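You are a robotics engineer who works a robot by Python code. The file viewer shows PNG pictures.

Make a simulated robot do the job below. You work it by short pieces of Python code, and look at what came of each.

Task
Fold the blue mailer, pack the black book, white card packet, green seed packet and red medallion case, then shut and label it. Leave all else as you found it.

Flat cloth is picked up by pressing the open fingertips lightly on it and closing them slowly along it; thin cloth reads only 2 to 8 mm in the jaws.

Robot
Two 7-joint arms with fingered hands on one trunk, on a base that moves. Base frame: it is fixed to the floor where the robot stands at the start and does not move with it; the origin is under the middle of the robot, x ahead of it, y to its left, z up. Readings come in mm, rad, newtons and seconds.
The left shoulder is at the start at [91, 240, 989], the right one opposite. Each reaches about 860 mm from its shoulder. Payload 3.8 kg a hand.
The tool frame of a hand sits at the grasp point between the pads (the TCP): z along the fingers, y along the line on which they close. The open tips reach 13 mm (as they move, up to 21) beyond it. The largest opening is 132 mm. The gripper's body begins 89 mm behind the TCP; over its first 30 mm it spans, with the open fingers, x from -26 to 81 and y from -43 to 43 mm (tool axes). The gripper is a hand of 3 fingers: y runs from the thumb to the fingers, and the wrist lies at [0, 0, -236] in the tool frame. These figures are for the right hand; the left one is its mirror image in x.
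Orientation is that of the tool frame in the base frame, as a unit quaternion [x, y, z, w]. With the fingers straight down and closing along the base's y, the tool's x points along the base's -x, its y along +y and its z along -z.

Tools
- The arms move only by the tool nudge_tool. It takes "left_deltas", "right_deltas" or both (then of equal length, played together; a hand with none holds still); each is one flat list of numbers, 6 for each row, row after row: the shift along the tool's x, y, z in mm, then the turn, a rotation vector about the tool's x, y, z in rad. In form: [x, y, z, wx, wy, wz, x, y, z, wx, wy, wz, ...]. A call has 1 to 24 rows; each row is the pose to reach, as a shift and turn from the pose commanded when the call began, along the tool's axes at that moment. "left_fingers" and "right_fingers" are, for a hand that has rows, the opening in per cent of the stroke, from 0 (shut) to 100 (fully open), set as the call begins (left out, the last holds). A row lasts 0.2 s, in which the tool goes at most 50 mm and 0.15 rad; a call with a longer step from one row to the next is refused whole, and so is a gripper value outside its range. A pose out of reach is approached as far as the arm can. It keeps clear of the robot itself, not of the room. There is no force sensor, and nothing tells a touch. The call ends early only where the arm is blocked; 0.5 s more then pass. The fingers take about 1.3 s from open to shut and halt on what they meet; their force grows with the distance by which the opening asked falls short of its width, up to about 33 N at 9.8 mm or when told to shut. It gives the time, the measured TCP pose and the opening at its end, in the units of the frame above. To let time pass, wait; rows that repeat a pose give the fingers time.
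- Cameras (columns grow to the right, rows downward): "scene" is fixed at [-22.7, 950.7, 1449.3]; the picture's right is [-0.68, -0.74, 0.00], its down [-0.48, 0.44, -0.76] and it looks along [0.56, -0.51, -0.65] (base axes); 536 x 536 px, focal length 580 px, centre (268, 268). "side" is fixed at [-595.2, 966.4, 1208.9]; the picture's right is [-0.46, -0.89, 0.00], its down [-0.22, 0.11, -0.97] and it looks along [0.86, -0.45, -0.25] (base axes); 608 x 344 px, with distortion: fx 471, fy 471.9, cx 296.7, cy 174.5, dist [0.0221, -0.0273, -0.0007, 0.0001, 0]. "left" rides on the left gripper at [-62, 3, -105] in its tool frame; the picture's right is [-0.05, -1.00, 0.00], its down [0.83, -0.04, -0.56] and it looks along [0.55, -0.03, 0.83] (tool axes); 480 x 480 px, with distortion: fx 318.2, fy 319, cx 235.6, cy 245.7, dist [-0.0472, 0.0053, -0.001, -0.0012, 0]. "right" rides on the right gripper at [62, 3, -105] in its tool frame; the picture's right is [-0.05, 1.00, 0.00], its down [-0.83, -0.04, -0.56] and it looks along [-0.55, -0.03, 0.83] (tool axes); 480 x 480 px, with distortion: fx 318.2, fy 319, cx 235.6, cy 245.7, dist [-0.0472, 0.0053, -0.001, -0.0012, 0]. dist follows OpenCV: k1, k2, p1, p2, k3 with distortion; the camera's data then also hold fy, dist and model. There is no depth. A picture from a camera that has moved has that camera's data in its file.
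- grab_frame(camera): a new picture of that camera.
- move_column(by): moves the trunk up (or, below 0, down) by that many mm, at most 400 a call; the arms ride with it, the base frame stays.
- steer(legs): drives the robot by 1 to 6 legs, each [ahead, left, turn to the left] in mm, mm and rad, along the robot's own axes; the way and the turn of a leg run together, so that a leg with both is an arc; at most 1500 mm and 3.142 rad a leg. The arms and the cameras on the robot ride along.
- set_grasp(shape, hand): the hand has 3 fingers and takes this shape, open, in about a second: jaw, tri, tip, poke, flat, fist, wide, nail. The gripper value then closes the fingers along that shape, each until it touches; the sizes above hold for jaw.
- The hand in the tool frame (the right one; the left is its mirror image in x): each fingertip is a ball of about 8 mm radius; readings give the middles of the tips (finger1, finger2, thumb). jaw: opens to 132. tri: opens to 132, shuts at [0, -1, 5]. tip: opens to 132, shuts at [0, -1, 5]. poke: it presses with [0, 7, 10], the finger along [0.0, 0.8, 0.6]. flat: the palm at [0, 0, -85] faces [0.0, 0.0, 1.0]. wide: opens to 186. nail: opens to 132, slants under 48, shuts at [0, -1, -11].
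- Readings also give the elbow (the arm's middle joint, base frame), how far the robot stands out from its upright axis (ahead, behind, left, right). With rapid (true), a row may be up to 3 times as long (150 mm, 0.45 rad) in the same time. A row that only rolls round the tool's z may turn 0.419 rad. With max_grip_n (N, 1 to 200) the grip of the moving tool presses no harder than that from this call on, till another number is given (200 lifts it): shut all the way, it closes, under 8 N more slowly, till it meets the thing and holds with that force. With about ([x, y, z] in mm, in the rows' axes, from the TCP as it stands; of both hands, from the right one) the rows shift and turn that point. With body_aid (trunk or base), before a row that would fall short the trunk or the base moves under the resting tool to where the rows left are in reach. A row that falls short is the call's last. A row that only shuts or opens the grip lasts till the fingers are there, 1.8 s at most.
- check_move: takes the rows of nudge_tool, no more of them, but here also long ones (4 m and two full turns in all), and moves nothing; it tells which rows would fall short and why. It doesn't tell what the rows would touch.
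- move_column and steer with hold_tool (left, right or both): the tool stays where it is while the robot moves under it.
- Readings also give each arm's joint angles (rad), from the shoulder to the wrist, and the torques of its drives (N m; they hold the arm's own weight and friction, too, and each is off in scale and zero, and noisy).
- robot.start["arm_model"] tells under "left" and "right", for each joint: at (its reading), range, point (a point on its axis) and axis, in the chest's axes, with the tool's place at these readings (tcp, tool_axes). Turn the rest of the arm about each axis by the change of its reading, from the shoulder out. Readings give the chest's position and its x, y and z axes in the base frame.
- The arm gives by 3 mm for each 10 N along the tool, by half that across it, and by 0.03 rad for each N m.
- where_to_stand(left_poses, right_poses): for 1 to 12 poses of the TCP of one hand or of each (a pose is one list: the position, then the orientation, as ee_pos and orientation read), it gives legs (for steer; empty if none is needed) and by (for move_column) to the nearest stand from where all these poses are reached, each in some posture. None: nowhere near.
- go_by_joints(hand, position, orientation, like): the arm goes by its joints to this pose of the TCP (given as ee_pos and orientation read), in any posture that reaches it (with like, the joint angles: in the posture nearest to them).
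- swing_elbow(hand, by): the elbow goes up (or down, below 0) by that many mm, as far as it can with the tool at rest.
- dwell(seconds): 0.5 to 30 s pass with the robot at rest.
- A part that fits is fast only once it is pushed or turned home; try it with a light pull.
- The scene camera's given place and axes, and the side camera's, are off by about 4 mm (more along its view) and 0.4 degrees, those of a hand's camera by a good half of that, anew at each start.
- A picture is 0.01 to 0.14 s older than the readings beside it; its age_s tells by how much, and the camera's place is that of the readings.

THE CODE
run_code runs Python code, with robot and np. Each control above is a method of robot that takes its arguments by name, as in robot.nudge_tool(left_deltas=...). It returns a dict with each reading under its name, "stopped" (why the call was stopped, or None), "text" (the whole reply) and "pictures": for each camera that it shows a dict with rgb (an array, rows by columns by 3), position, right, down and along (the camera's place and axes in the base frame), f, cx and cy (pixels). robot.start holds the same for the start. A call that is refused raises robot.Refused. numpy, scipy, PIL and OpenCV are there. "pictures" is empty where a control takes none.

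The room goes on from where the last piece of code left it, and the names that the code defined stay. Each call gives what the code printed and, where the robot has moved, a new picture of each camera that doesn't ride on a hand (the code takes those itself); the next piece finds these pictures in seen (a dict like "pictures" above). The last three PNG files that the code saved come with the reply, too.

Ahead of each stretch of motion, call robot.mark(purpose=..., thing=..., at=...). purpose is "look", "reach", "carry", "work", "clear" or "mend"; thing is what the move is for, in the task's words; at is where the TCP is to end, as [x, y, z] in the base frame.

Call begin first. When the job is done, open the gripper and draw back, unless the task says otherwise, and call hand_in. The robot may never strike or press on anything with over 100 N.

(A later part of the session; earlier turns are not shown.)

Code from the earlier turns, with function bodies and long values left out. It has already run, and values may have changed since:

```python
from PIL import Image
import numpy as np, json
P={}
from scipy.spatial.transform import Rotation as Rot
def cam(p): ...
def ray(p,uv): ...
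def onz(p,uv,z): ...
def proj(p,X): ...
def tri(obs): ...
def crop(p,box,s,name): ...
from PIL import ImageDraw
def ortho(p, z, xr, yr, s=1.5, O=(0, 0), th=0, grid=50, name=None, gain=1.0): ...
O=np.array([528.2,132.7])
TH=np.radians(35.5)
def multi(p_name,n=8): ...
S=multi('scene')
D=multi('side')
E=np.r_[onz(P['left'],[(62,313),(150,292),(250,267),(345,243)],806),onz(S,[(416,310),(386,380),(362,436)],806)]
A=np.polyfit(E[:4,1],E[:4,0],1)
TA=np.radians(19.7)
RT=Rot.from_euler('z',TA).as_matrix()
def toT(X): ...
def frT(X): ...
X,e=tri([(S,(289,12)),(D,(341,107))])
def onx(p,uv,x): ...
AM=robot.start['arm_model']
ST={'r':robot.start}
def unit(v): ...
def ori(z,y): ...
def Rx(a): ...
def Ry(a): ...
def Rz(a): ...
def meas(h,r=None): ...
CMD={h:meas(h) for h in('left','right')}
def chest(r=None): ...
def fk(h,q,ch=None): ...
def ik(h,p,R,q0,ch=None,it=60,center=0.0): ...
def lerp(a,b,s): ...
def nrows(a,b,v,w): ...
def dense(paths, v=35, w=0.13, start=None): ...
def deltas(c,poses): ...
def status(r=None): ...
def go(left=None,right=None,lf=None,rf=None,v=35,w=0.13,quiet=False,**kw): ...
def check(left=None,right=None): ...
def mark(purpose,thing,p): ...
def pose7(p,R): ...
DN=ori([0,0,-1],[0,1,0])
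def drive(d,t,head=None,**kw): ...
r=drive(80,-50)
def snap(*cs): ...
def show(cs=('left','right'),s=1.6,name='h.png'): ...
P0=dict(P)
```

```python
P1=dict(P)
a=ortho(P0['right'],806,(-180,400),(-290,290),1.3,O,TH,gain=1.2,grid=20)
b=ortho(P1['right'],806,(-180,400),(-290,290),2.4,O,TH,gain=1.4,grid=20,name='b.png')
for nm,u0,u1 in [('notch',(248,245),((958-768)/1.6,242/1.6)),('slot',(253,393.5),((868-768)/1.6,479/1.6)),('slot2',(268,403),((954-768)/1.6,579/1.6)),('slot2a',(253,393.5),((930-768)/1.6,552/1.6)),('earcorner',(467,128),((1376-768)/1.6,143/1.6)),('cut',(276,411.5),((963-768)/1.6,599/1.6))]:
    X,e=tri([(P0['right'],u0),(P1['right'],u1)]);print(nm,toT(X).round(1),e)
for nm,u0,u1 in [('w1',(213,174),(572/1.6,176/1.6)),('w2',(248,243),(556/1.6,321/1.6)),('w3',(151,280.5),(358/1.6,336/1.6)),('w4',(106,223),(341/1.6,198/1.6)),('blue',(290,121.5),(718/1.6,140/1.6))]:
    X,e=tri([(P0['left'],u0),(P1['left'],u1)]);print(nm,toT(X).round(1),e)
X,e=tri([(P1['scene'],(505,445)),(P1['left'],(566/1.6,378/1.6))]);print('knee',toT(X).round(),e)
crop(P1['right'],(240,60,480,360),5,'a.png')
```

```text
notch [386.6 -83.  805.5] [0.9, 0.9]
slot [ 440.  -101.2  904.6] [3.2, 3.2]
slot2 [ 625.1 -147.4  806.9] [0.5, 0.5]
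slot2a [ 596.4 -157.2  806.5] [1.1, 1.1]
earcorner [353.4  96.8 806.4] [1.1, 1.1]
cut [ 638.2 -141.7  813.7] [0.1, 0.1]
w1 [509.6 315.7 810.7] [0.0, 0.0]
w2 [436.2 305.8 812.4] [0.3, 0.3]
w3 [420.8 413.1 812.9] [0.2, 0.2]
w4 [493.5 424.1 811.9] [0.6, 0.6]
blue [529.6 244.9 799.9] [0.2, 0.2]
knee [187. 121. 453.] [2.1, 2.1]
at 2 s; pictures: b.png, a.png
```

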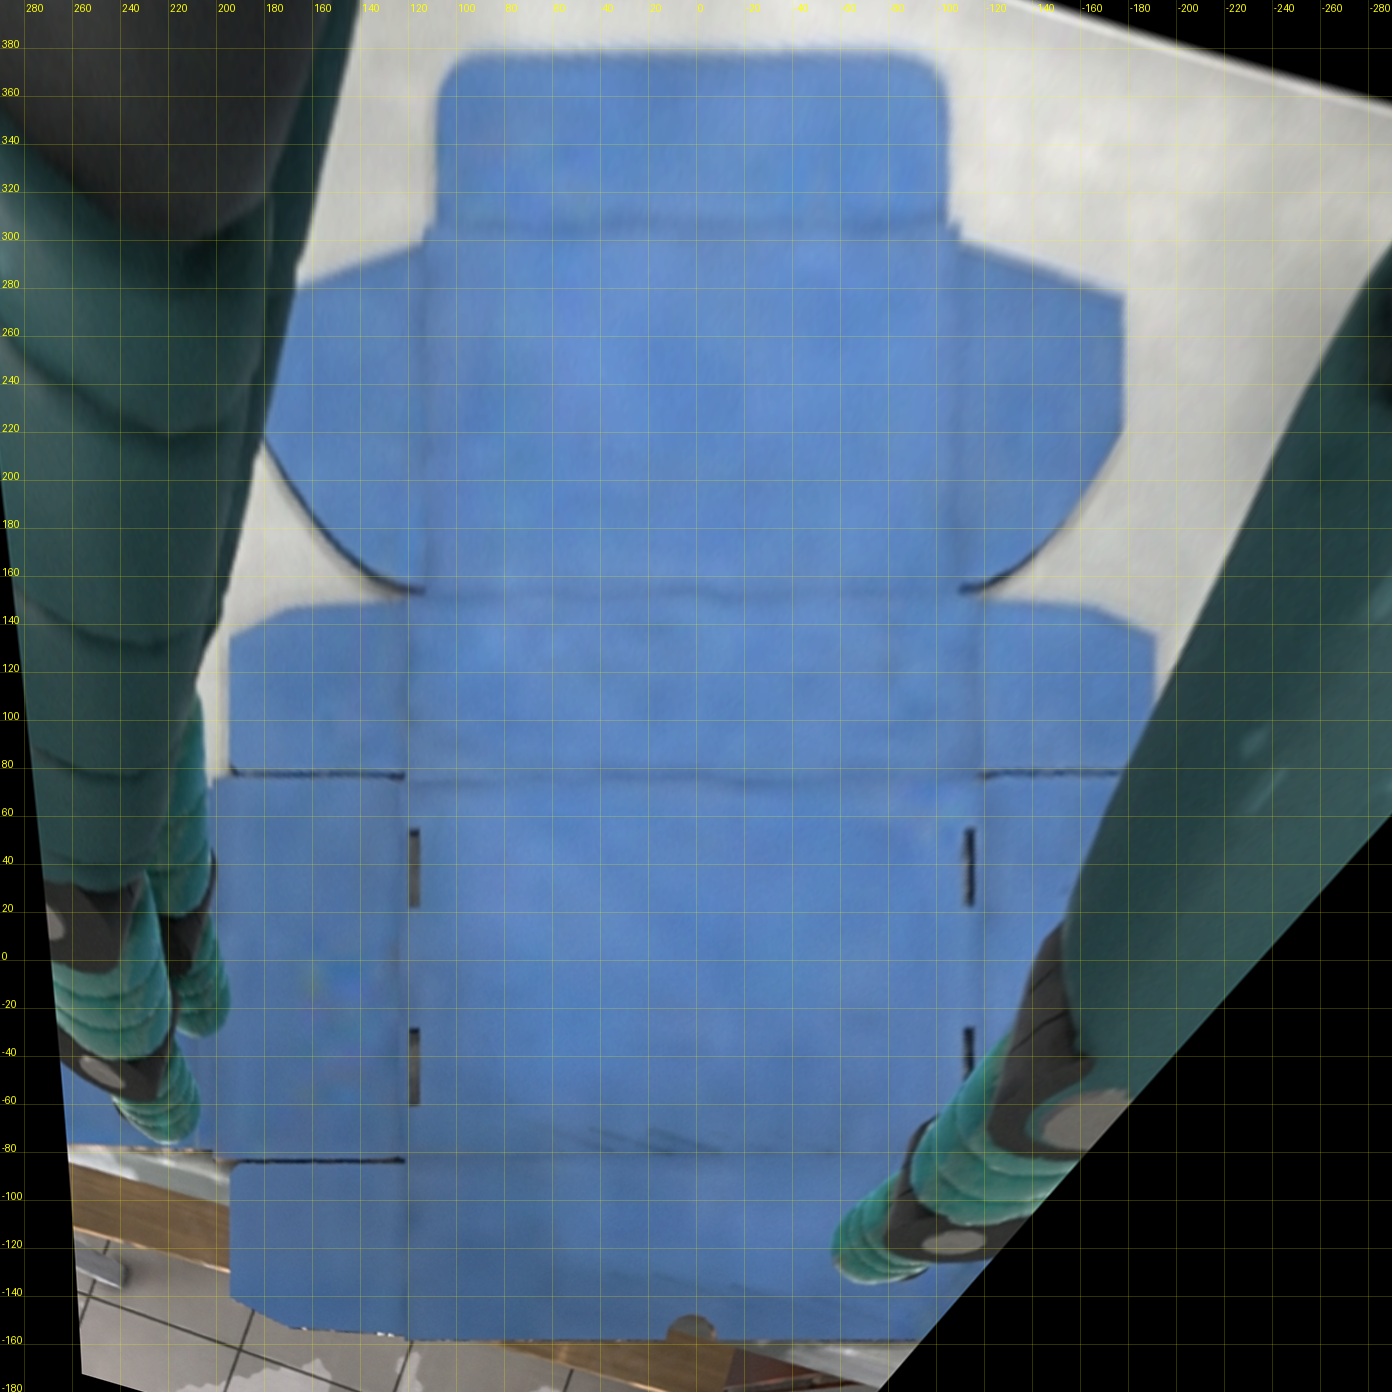

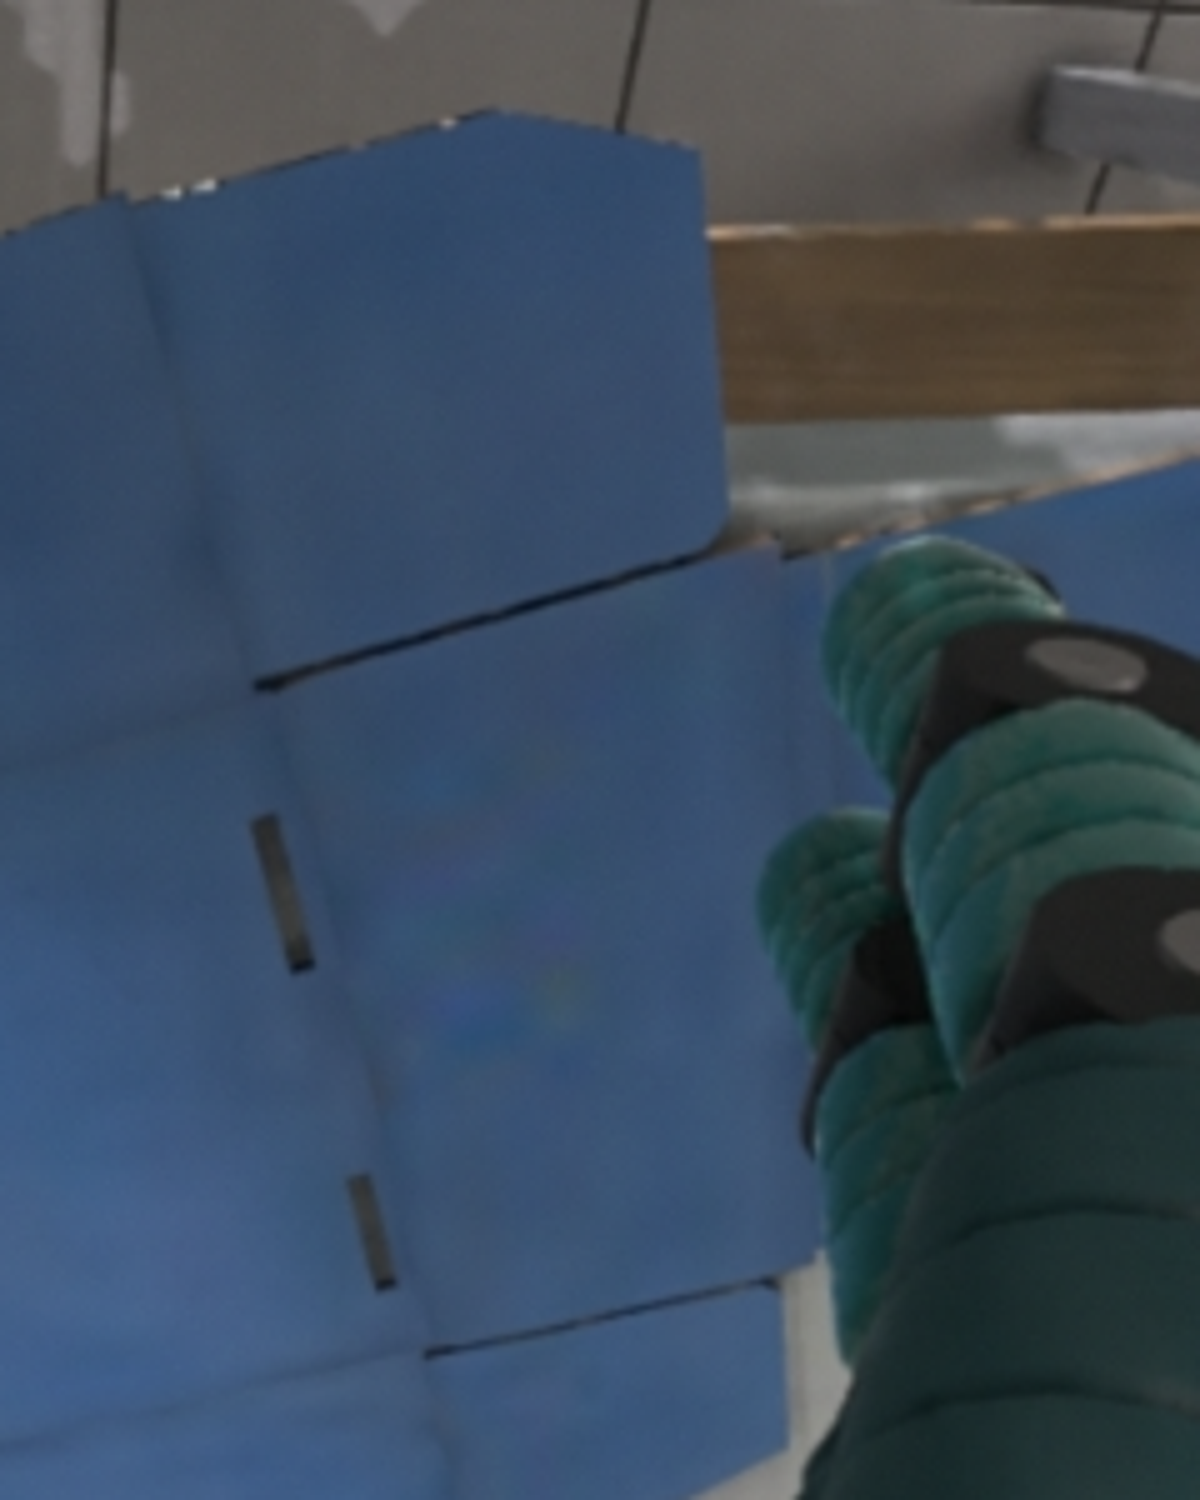

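```python
def tips(h,r=None):
    r=r or ST['r']; p,R=meas(h,r); return np.array(r[h+'_fingertips'])@R.T+p
C0=toT([O[0],O[1],0]); A0=np.degrees(TH-TA)
Rh=Ry(-25)@DN
f1=np.array([12.4,73.6,5.0]);thb=np.array([-0.3,-74.8,4.7])
a=np.degrees(np.arctan2((Rh@(thb-f1))[2],148.4)); Rh=Rx(a)@Rh; print(a,(Rh@f1).round(1),(Rh@thb).round(1))
def holdpose(C,ang,zb,u=-20):
    R=Rz(ang)@Rh; p=np.array([C[0],C[1],0])+Rz(ang)@[u,0,0]; p[2]=zb+8-(R@thb)[2]; return p,R
p1=holdpose(C0,A0,850); p2=holdpose(C0,A0,815); p3=holdpose(C0,A0,800)
L=lambda s: lerp(CMD['left'],(np.array([700,190,920.]),DN),s)
check(left=[L(.8),L(.95),L(1)],right=[p1,p2,p3])
mark('reach','blue mailer',p3[0])
go(left=[L(.8),L(.97),L(1)],right=[p1,p2,p3],v=[40,20,6])
print(tips('right').round(1),ST['r']['right_fingertips'],ST['r']['right_joint torques'])
snap(); show()
```

```text
2.1761710609746303 [-9.1 73.9 -7. ] [  2.3 -74.6  -7. ]
every row is in reach
left fingertips at the last pose, as now bent (base frame): [[580.0, 489.0, 915.0], [557.0, 481.0, 915.0], [619.0, 344.0, 916.0]]
right fingertips at the last pose, as now bent (base frame): [[462.0, 176.0, 809.0], [480.0, 189.0, 819.0], [557.0, 61.0, 809.0]]
left pos [698.4 190.2 919.9] err [-1.6  0.2 -0.1] rot [-0.1  0.1 -0.2] w 131.8 q [2.39, 1.12, -1.6, 1.25, -1.23, 1.65, -0.95] elbow [ 442.  341. 1121.]
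right pos [523.1 -57.5 817.9] err [0.4 1.1 2.9] rot [-0.1 -0.3  0.2] w 132.1 q [2.04, 0.88, -1.23, 2.3, 1.2, -1.57, 0.03] elbow [ 491. -385. 1022.]
t 7.2 stopped None chest [ 135.  -46. 1004.]
[[ 494.    11.   810.6]
 [ 515.1   17.1  821.2]
 [ 545.9 -128.6  811.2]] [[12.4, 73.6, 5.0], [-12.0, 74.0, 4.8], [-0.3, -74.8, 4.7]] [9.4, 1.16, 4.6, -0.63, 0.09, 0.1, 0.37]
at 7 s; pictures: scene, side, h.png
```

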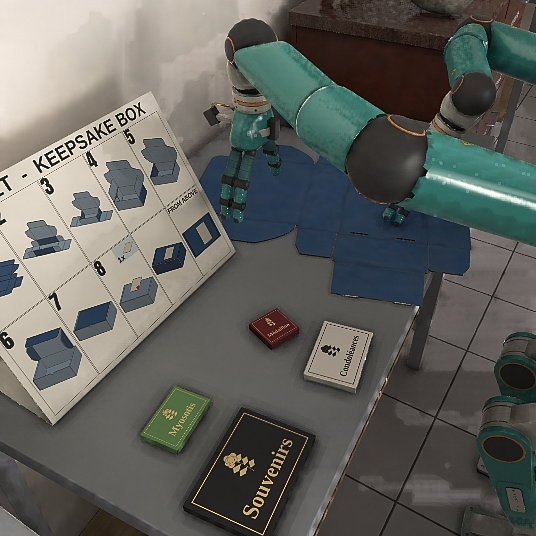

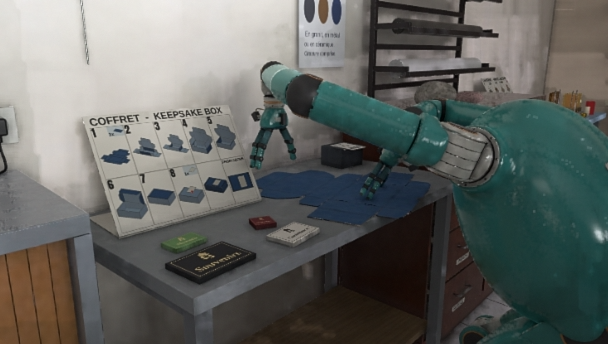

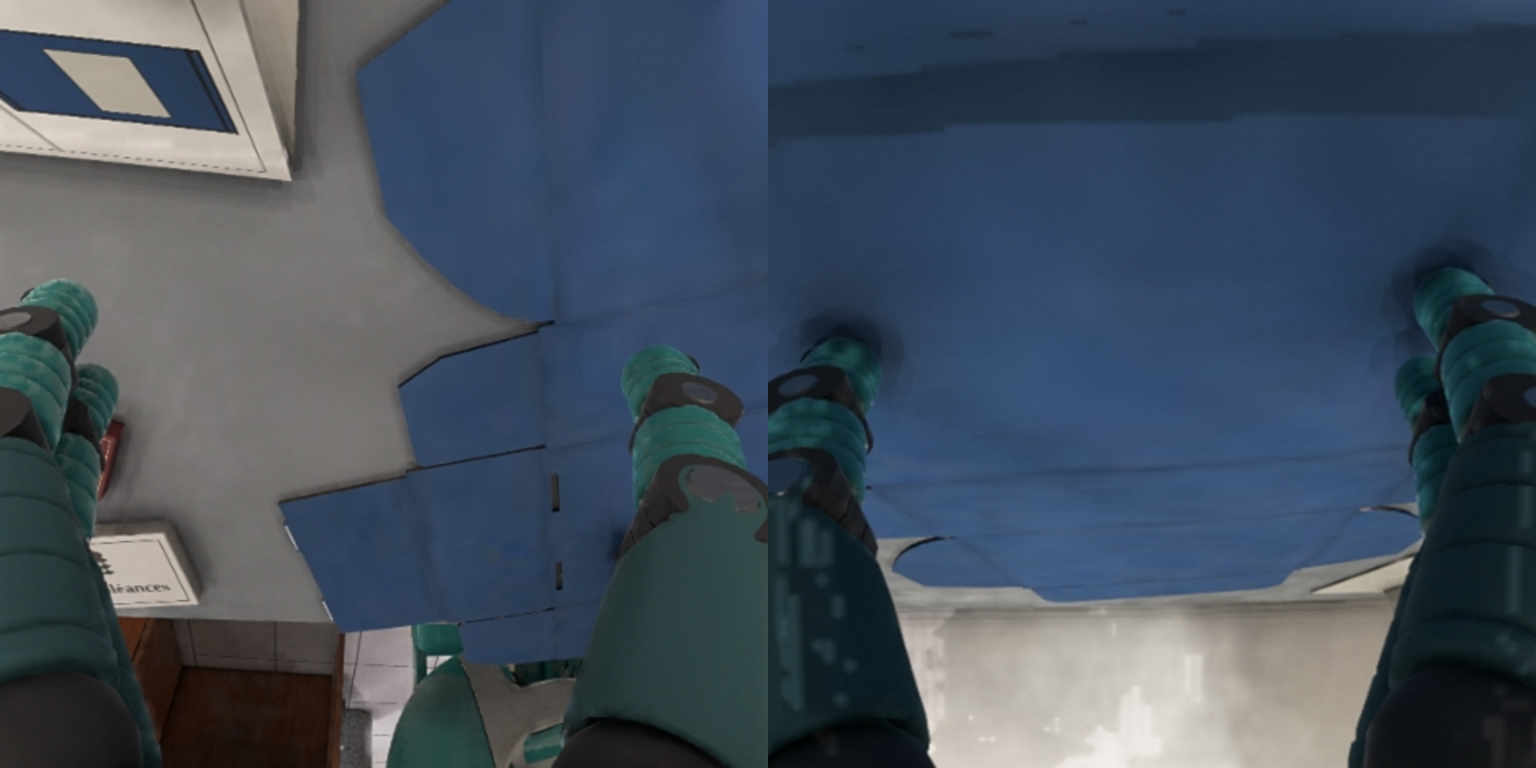

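```python
P2=dict(P)
ZT=800.; ZC=803.
C1=np.array([487.,-52,0])
way=[holdpose(C0+(C1-C0)*s,A0*(1-s),800) for s in (.25,.5,.75,1)]
mark('carry','blue mailer',way[-1][0])
go(right=way,v=10,w=0.04)
snap(); show()
def orthoT(p,z,dr,tr,s=2,**kw): return ortho(p,z,dr,tr,s,(0,0),TA,**kw)
orthoT(P['left'],803,(380,900),(-200,400),2.2,grid=20,name='a.png',gain=1.3)
orthoT(P['scene'],803,(300,900),(-400,400),1.7,grid=20,name='b.png',gain=1.6)
```

```text
left pos [698.5 191.  920.1] err [-1.5  1.   0.1] rot [ 0.   0.  -0.1] w 131.8 q [2.42, 1.12, -1.62, 1.25, -1.22, 1.65, -0.95] elbow [ 445.  345. 1120.]
right pos [467.9 -53.  818.1] err [ 0.9 -1.   3.1] rot [-0.1 -0.1  0.2] w 131.6 q [2.14, 0.72, -1.28, 2.38, 1.28, -1.75, 0.54] elbow [ 504. -327. 1036.]
t 9.3 stopped None chest [ 136.  -47. 1001.]
at 9 s; pictures: scene, side, h.png, a.png, b.png
```

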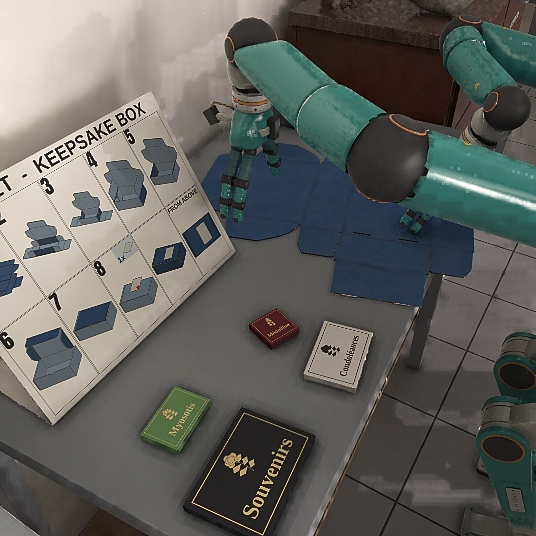

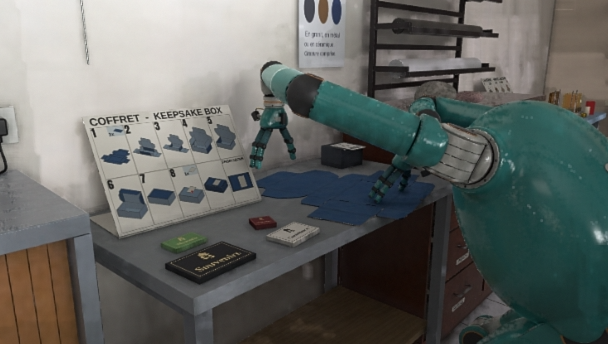

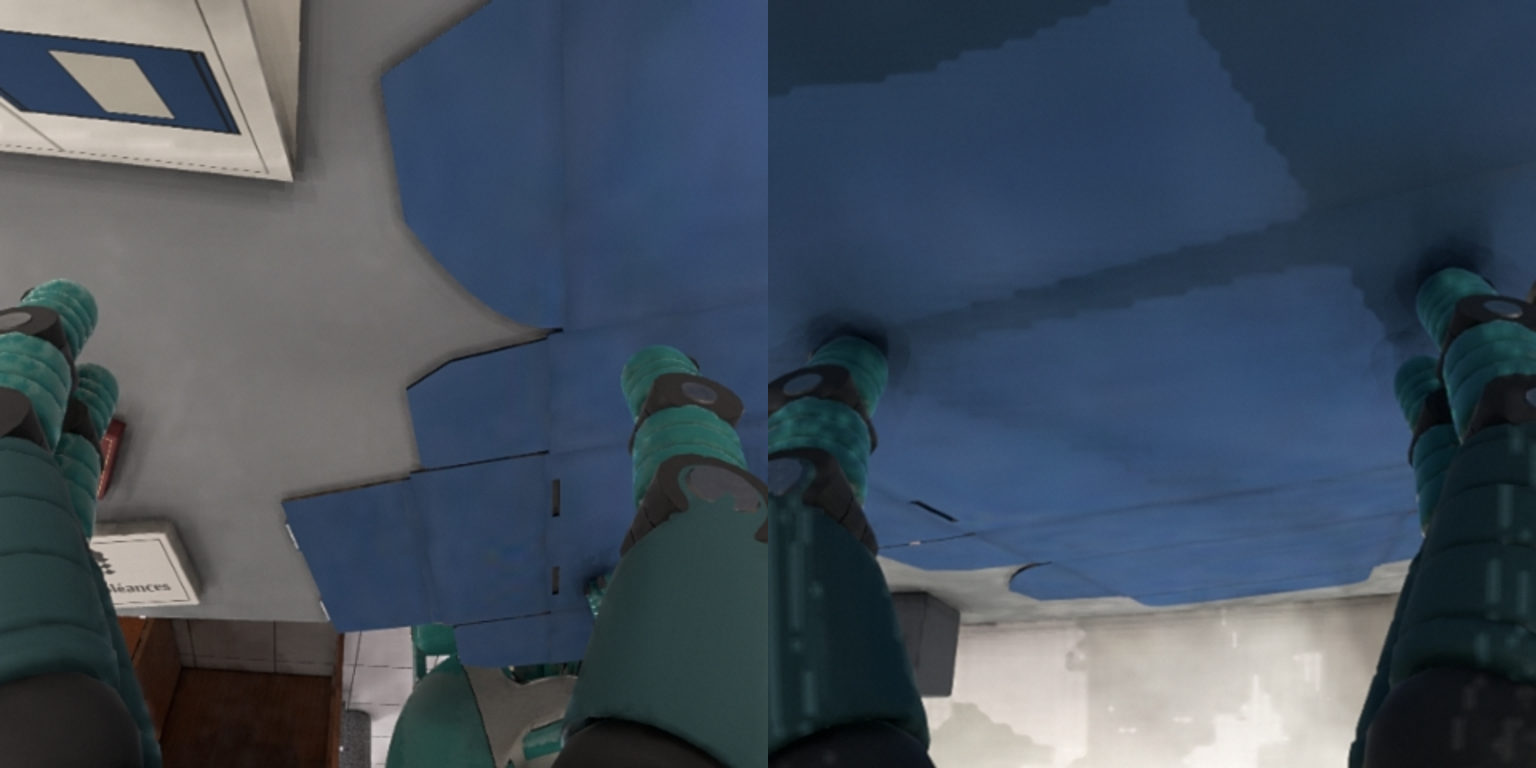

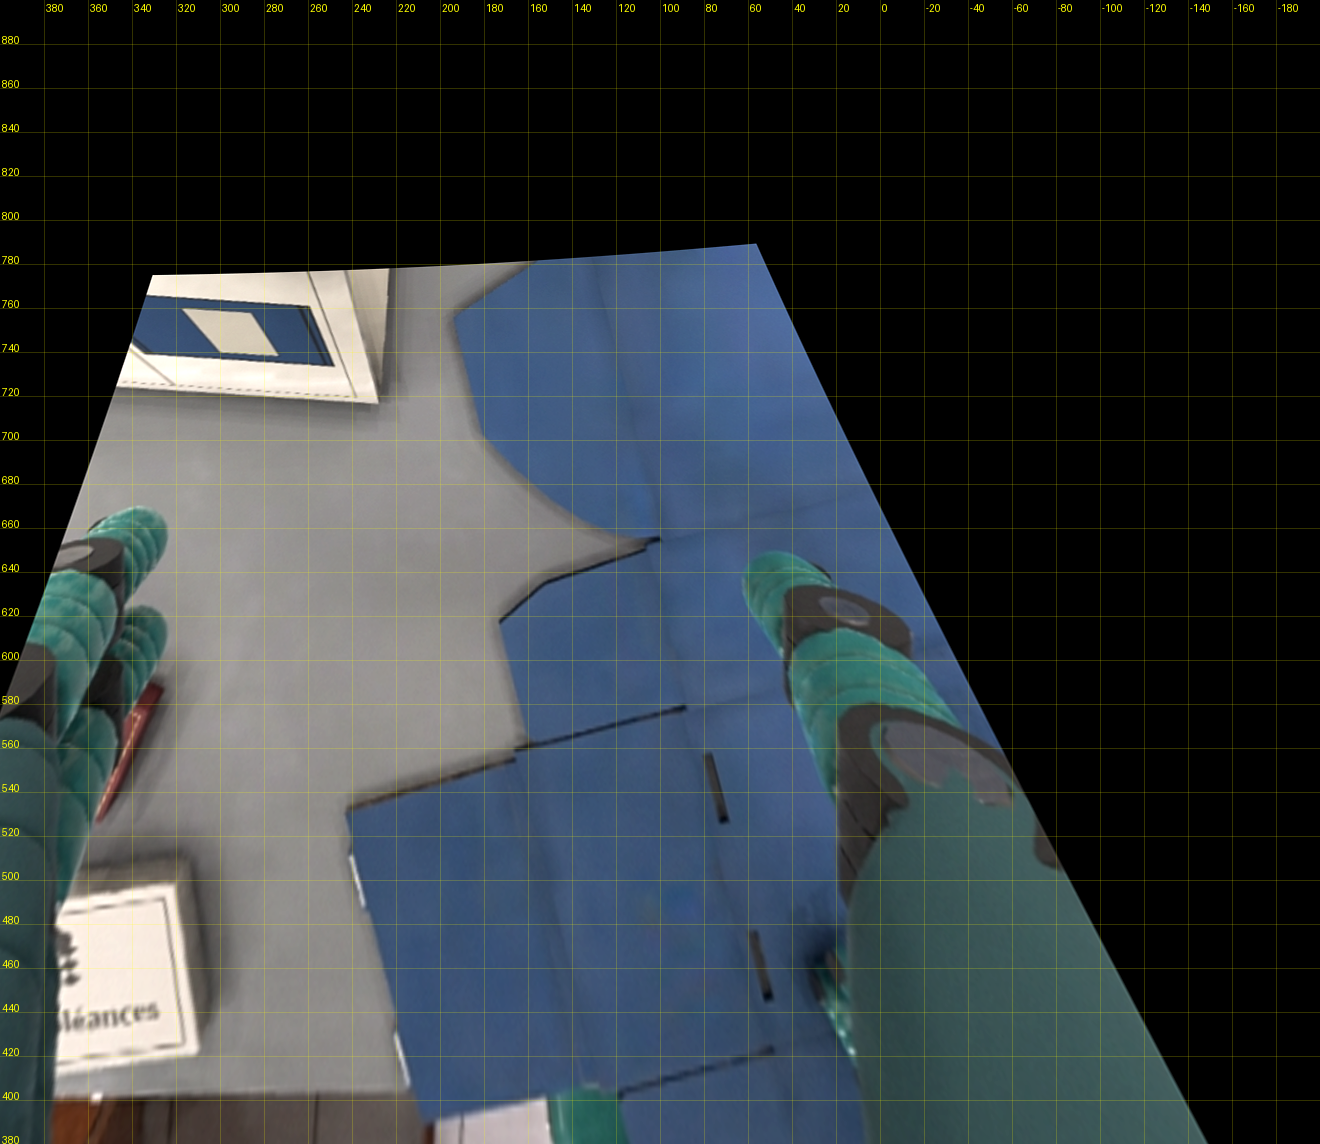

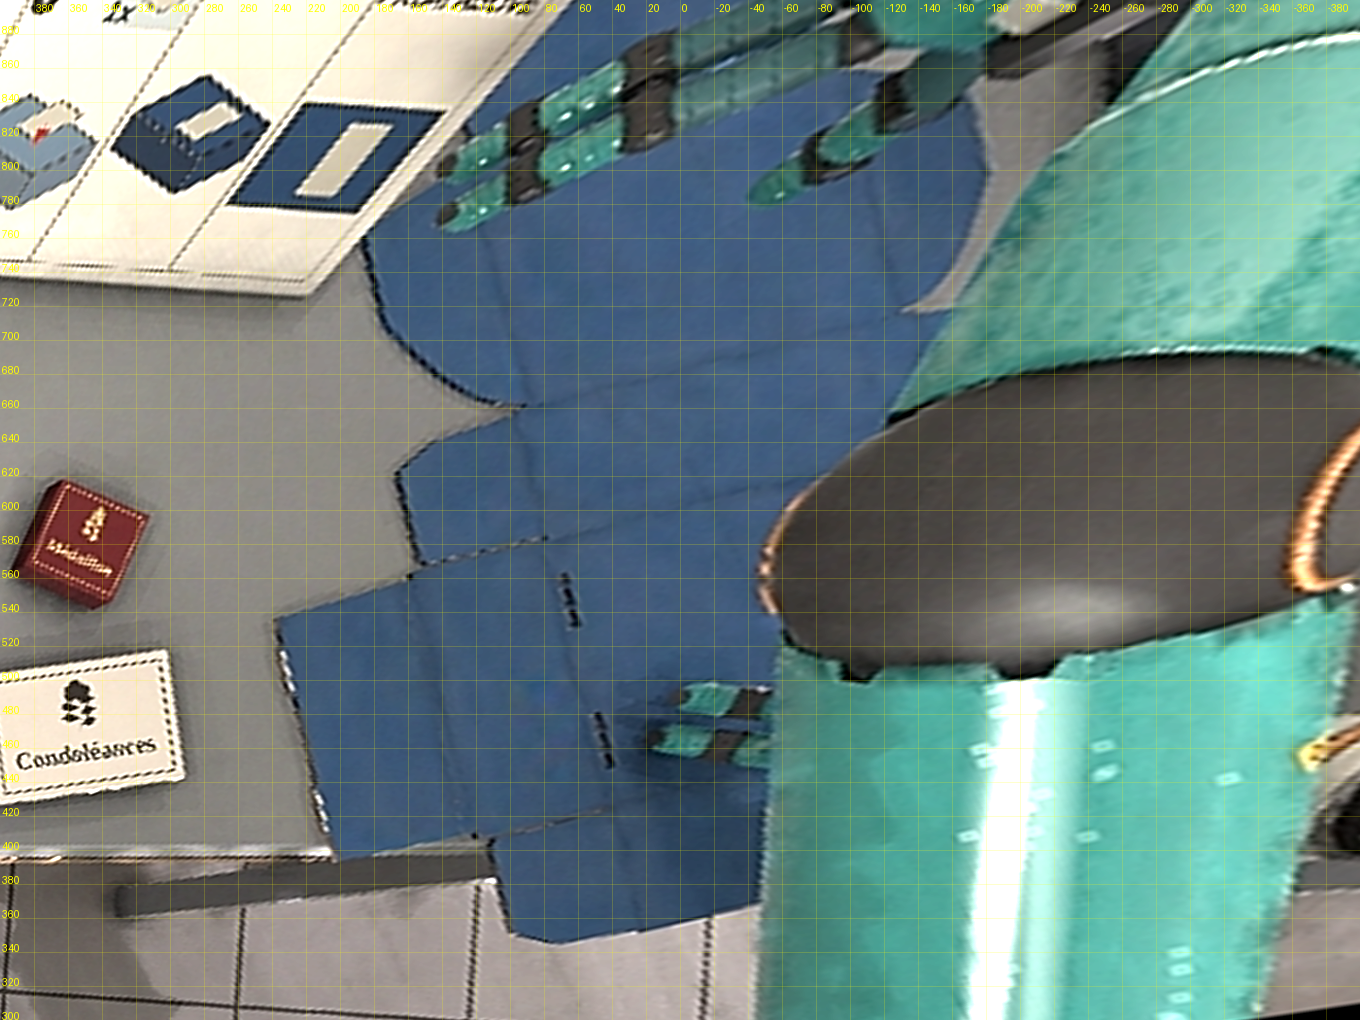

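```python
P3=dict(P)
n_out=unit([-0.62,0.78,0])
Rn=ori([0,0,-1],n_out)
pe=np.array([688,168,800.])
hover=(pe-n_out*10+[0,0,45],Rn)
mark('reach','blue mailer lid flap',hover[0])
r=robot.set_grasp(shape='nail',hand='left'); ST['r']=r; print(r['left_fingertips'],r['left_grip_width'])
check(left=[hover])
r=go(left=[hover],lf=35,v=25)
print(r['left_fingertips'],r['left_grip_width'])
snap(); show()
crop(P['side'],(200,110,360,230),8,'a.png'); crop(P['scene'],(190,120,350,280),7,'b.png')
```

```text
[[-12.4, 74.4, 4.8], [12.0, 74.2, 4.9], [-0.1, -75.4, 4.1]] 131.8
every row is in reach
left fingertips at the last pose, as now bent (base frame): [[542.0, 434.0, 840.0], [529.0, 414.0, 840.0], [662.0, 345.0, 841.0]]
left pos [693.7 161.5 845.7] err [-0.5  1.3  0.7] rot [-0.   0.1 -0. ] w 54.4 q [2.33, 1.09, -1.67, 1.37, -1.24, 1.48, -0.17] elbow [ 453.  339. 1102.]
right pos [467.9 -52.9 817.9] err [ 0.9 -0.9  2.9] rot [-0. -0.  0.] w 131.8 q [2.14, 0.72, -1.27, 2.38, 1.28, -1.75, 0.54] elbow [ 504. -327. 1036.]
t 11.8 stopped None chest [ 136.  -47. 1001.]
[[-11.7, 30.3, -9.7], [12.2, 30.9, -10.3], [-0.1, -34.7, -7.0]] 54.4
at 12 s; pictures: scene, side, h.png, a.png, b.png
```

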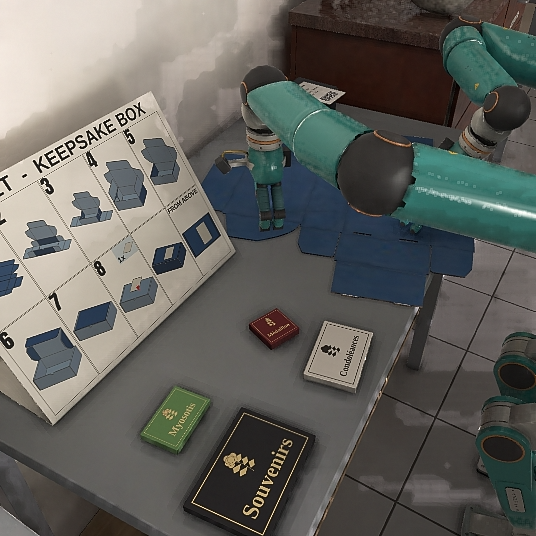

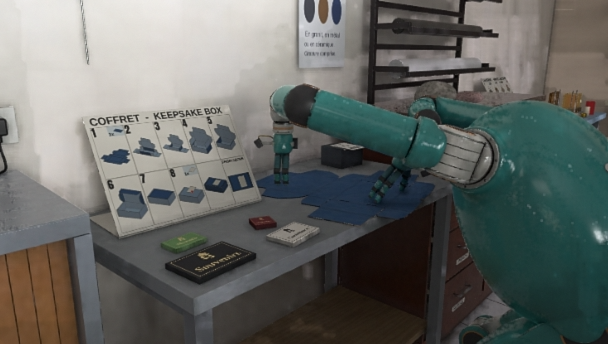

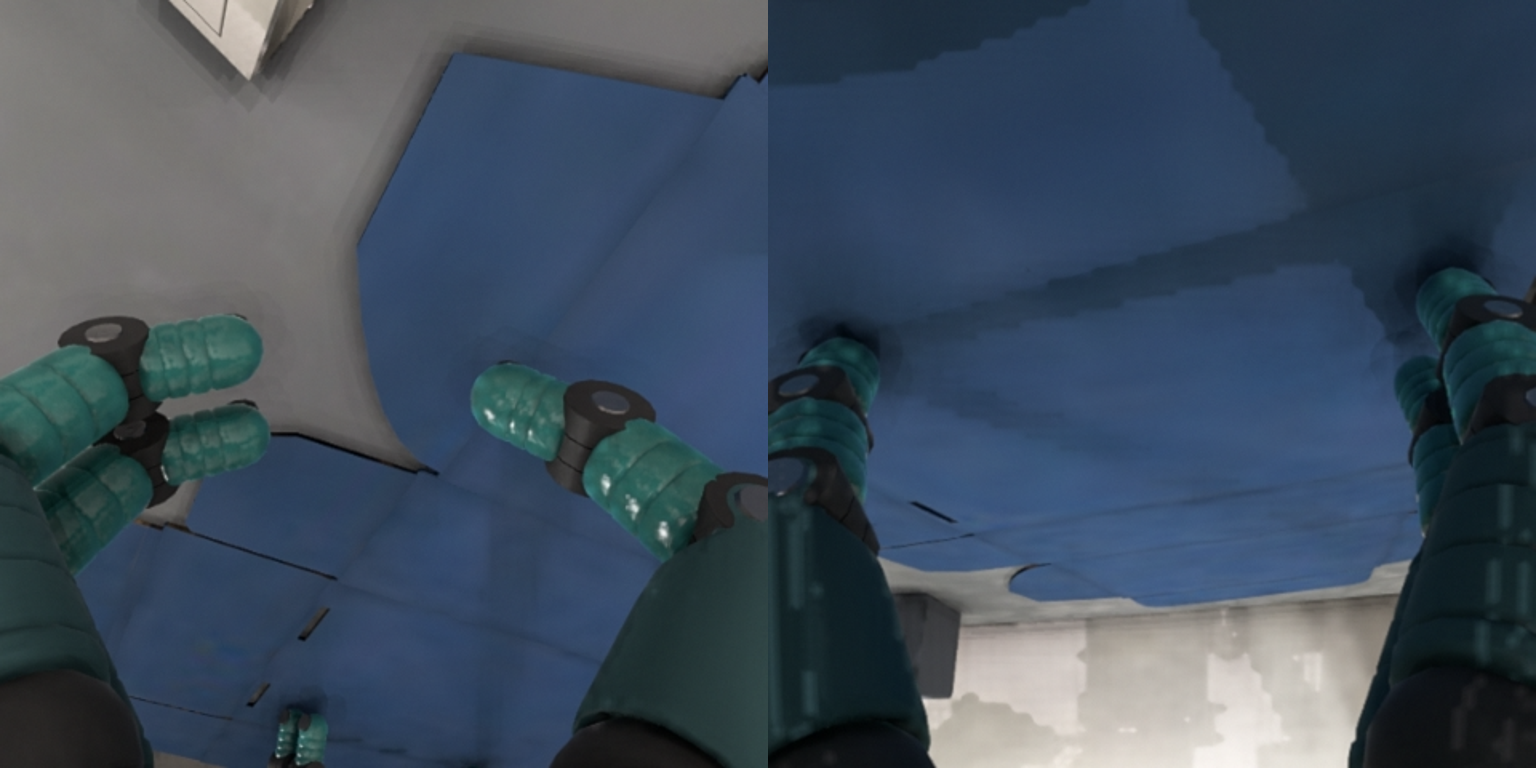

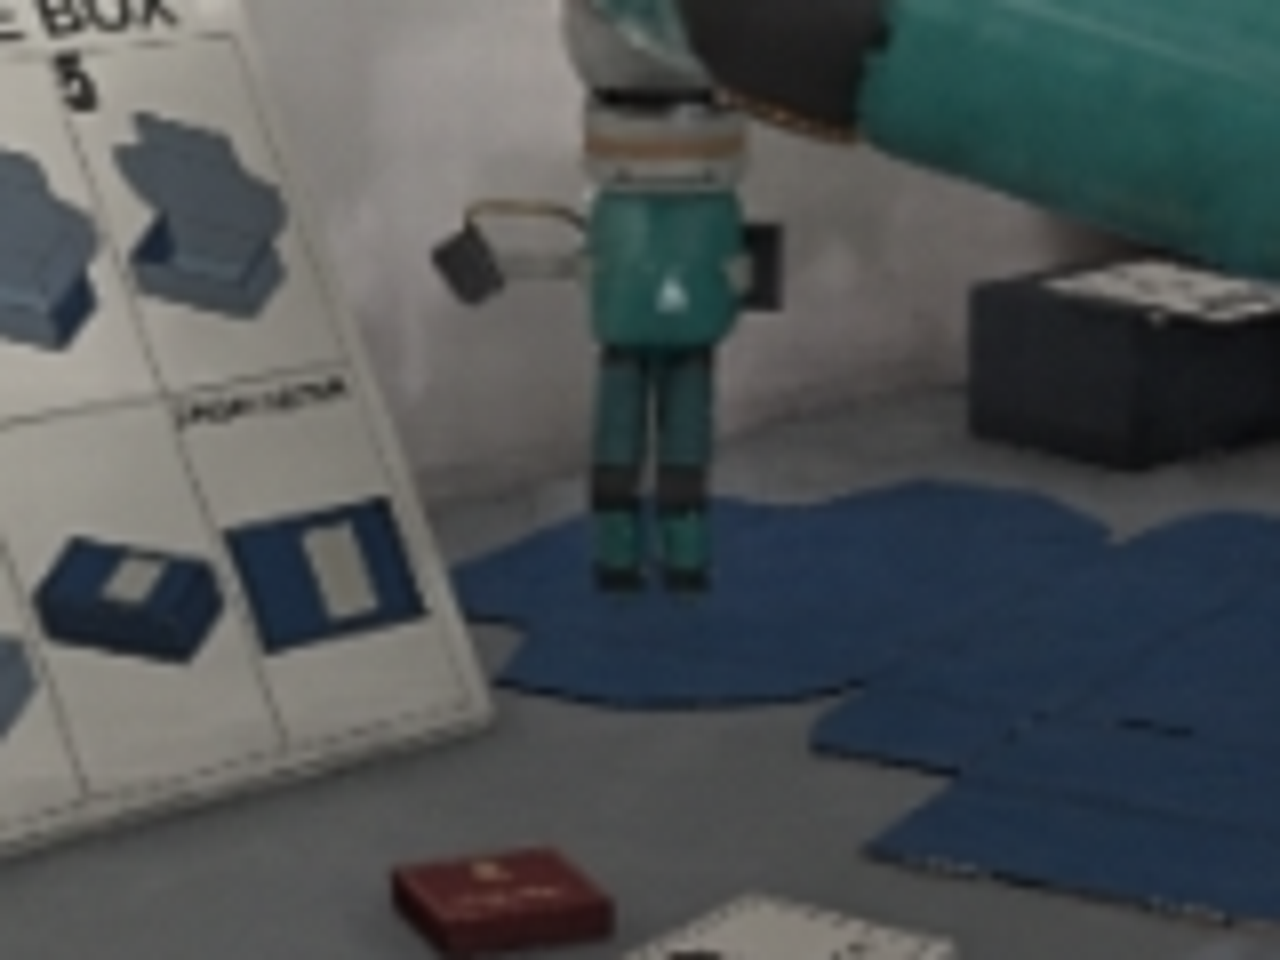

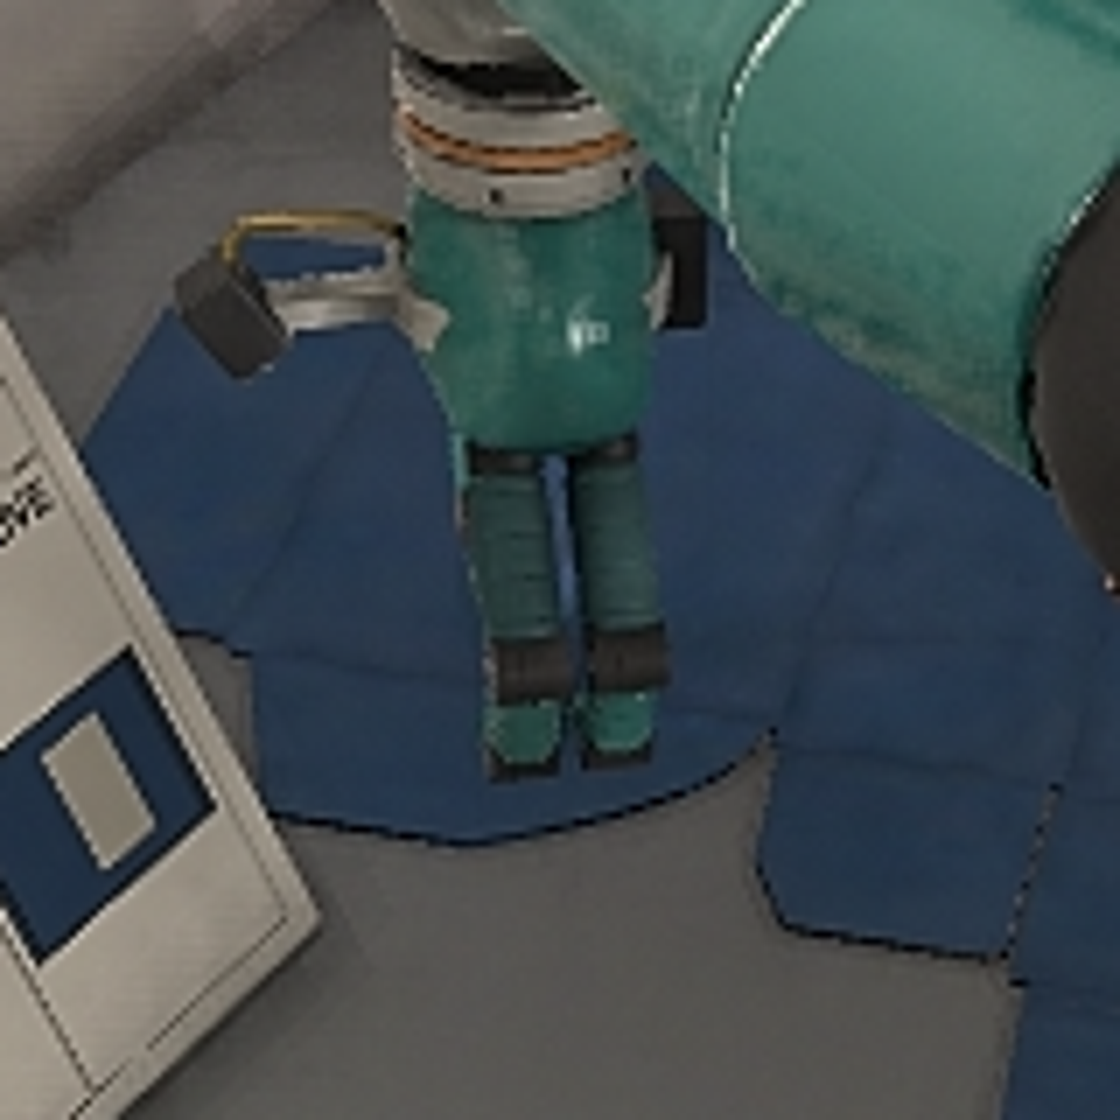

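```python
P4=dict(P); R4=ST['r']
def toolray(h,p,uv,r=None):
    r=r or ST['r']; c,v=ray(p,uv); R=Rot.from_quat(r[h+'_orientation']).as_matrix(); return R.T@(c-np.array(r[h+'_ee_pos'])), v@R
def tool_onx(h,p,uv,x,r=None):
    c,v=toolray(h,p,uv,r); return c+v*((x-c[0])/v[:,0])[:,None]
print(toolray('left',P['left'],[(0,0)])[0])
print('DIP f',tool_onx('left',P['left'],[(103/1.6,332/1.6)],-22).round(1),'DIP th',tool_onx('left',P['left'],[(611/1.6,402/1.6)],-10.5).round(1),'PIP th',tool_onx('left',P['left'],[(755/1.6,502/1.6)],-11.5).round(1))
def ov_ball(p,im,box,s,centers,rad=8):
    d=ImageDraw.Draw(im)
    for X in centers:
        X=frT(X); c=p['position']; w=unit(X-c); a=unit(np.cross(w,[0.1,0.2,1])); b=np.cross(w,a)
        uv=(proj(p,[X+rad*(a*np.cos(t)+b*np.sin(t)) for t in np.linspace(0,6.3,40)])+.5-box[:2])*s
        d.line([tuple(x) for x in uv],fill=(255,0,0))
box=(20,170,220,330); im=crop(P['left'],box,7,'a.png'); ov_ball(P['left'],im,np.array(box),7,tips('left')); im.save('a.png')
box=(270,190,480,350); im=crop(P['left'],box,7,'b.png'); ov_ball(P['left'],im,np.array(box),7,tips('left')); im.save('b.png')
orthoT(P['left'],803,(560,860),(20,280),4,grid=20,name='c.png',gain=1.3)
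```

```text
[ -61.38053892    3.14217172 -104.30443998]
DIP f [[-22.   45.8 -30.8]] DIP th [[-10.5 -42.8 -27.5]] PIP th [[-11.5 -54.2 -53.6]]
at 12 s; pictures: a.png, b.png, c.png
```

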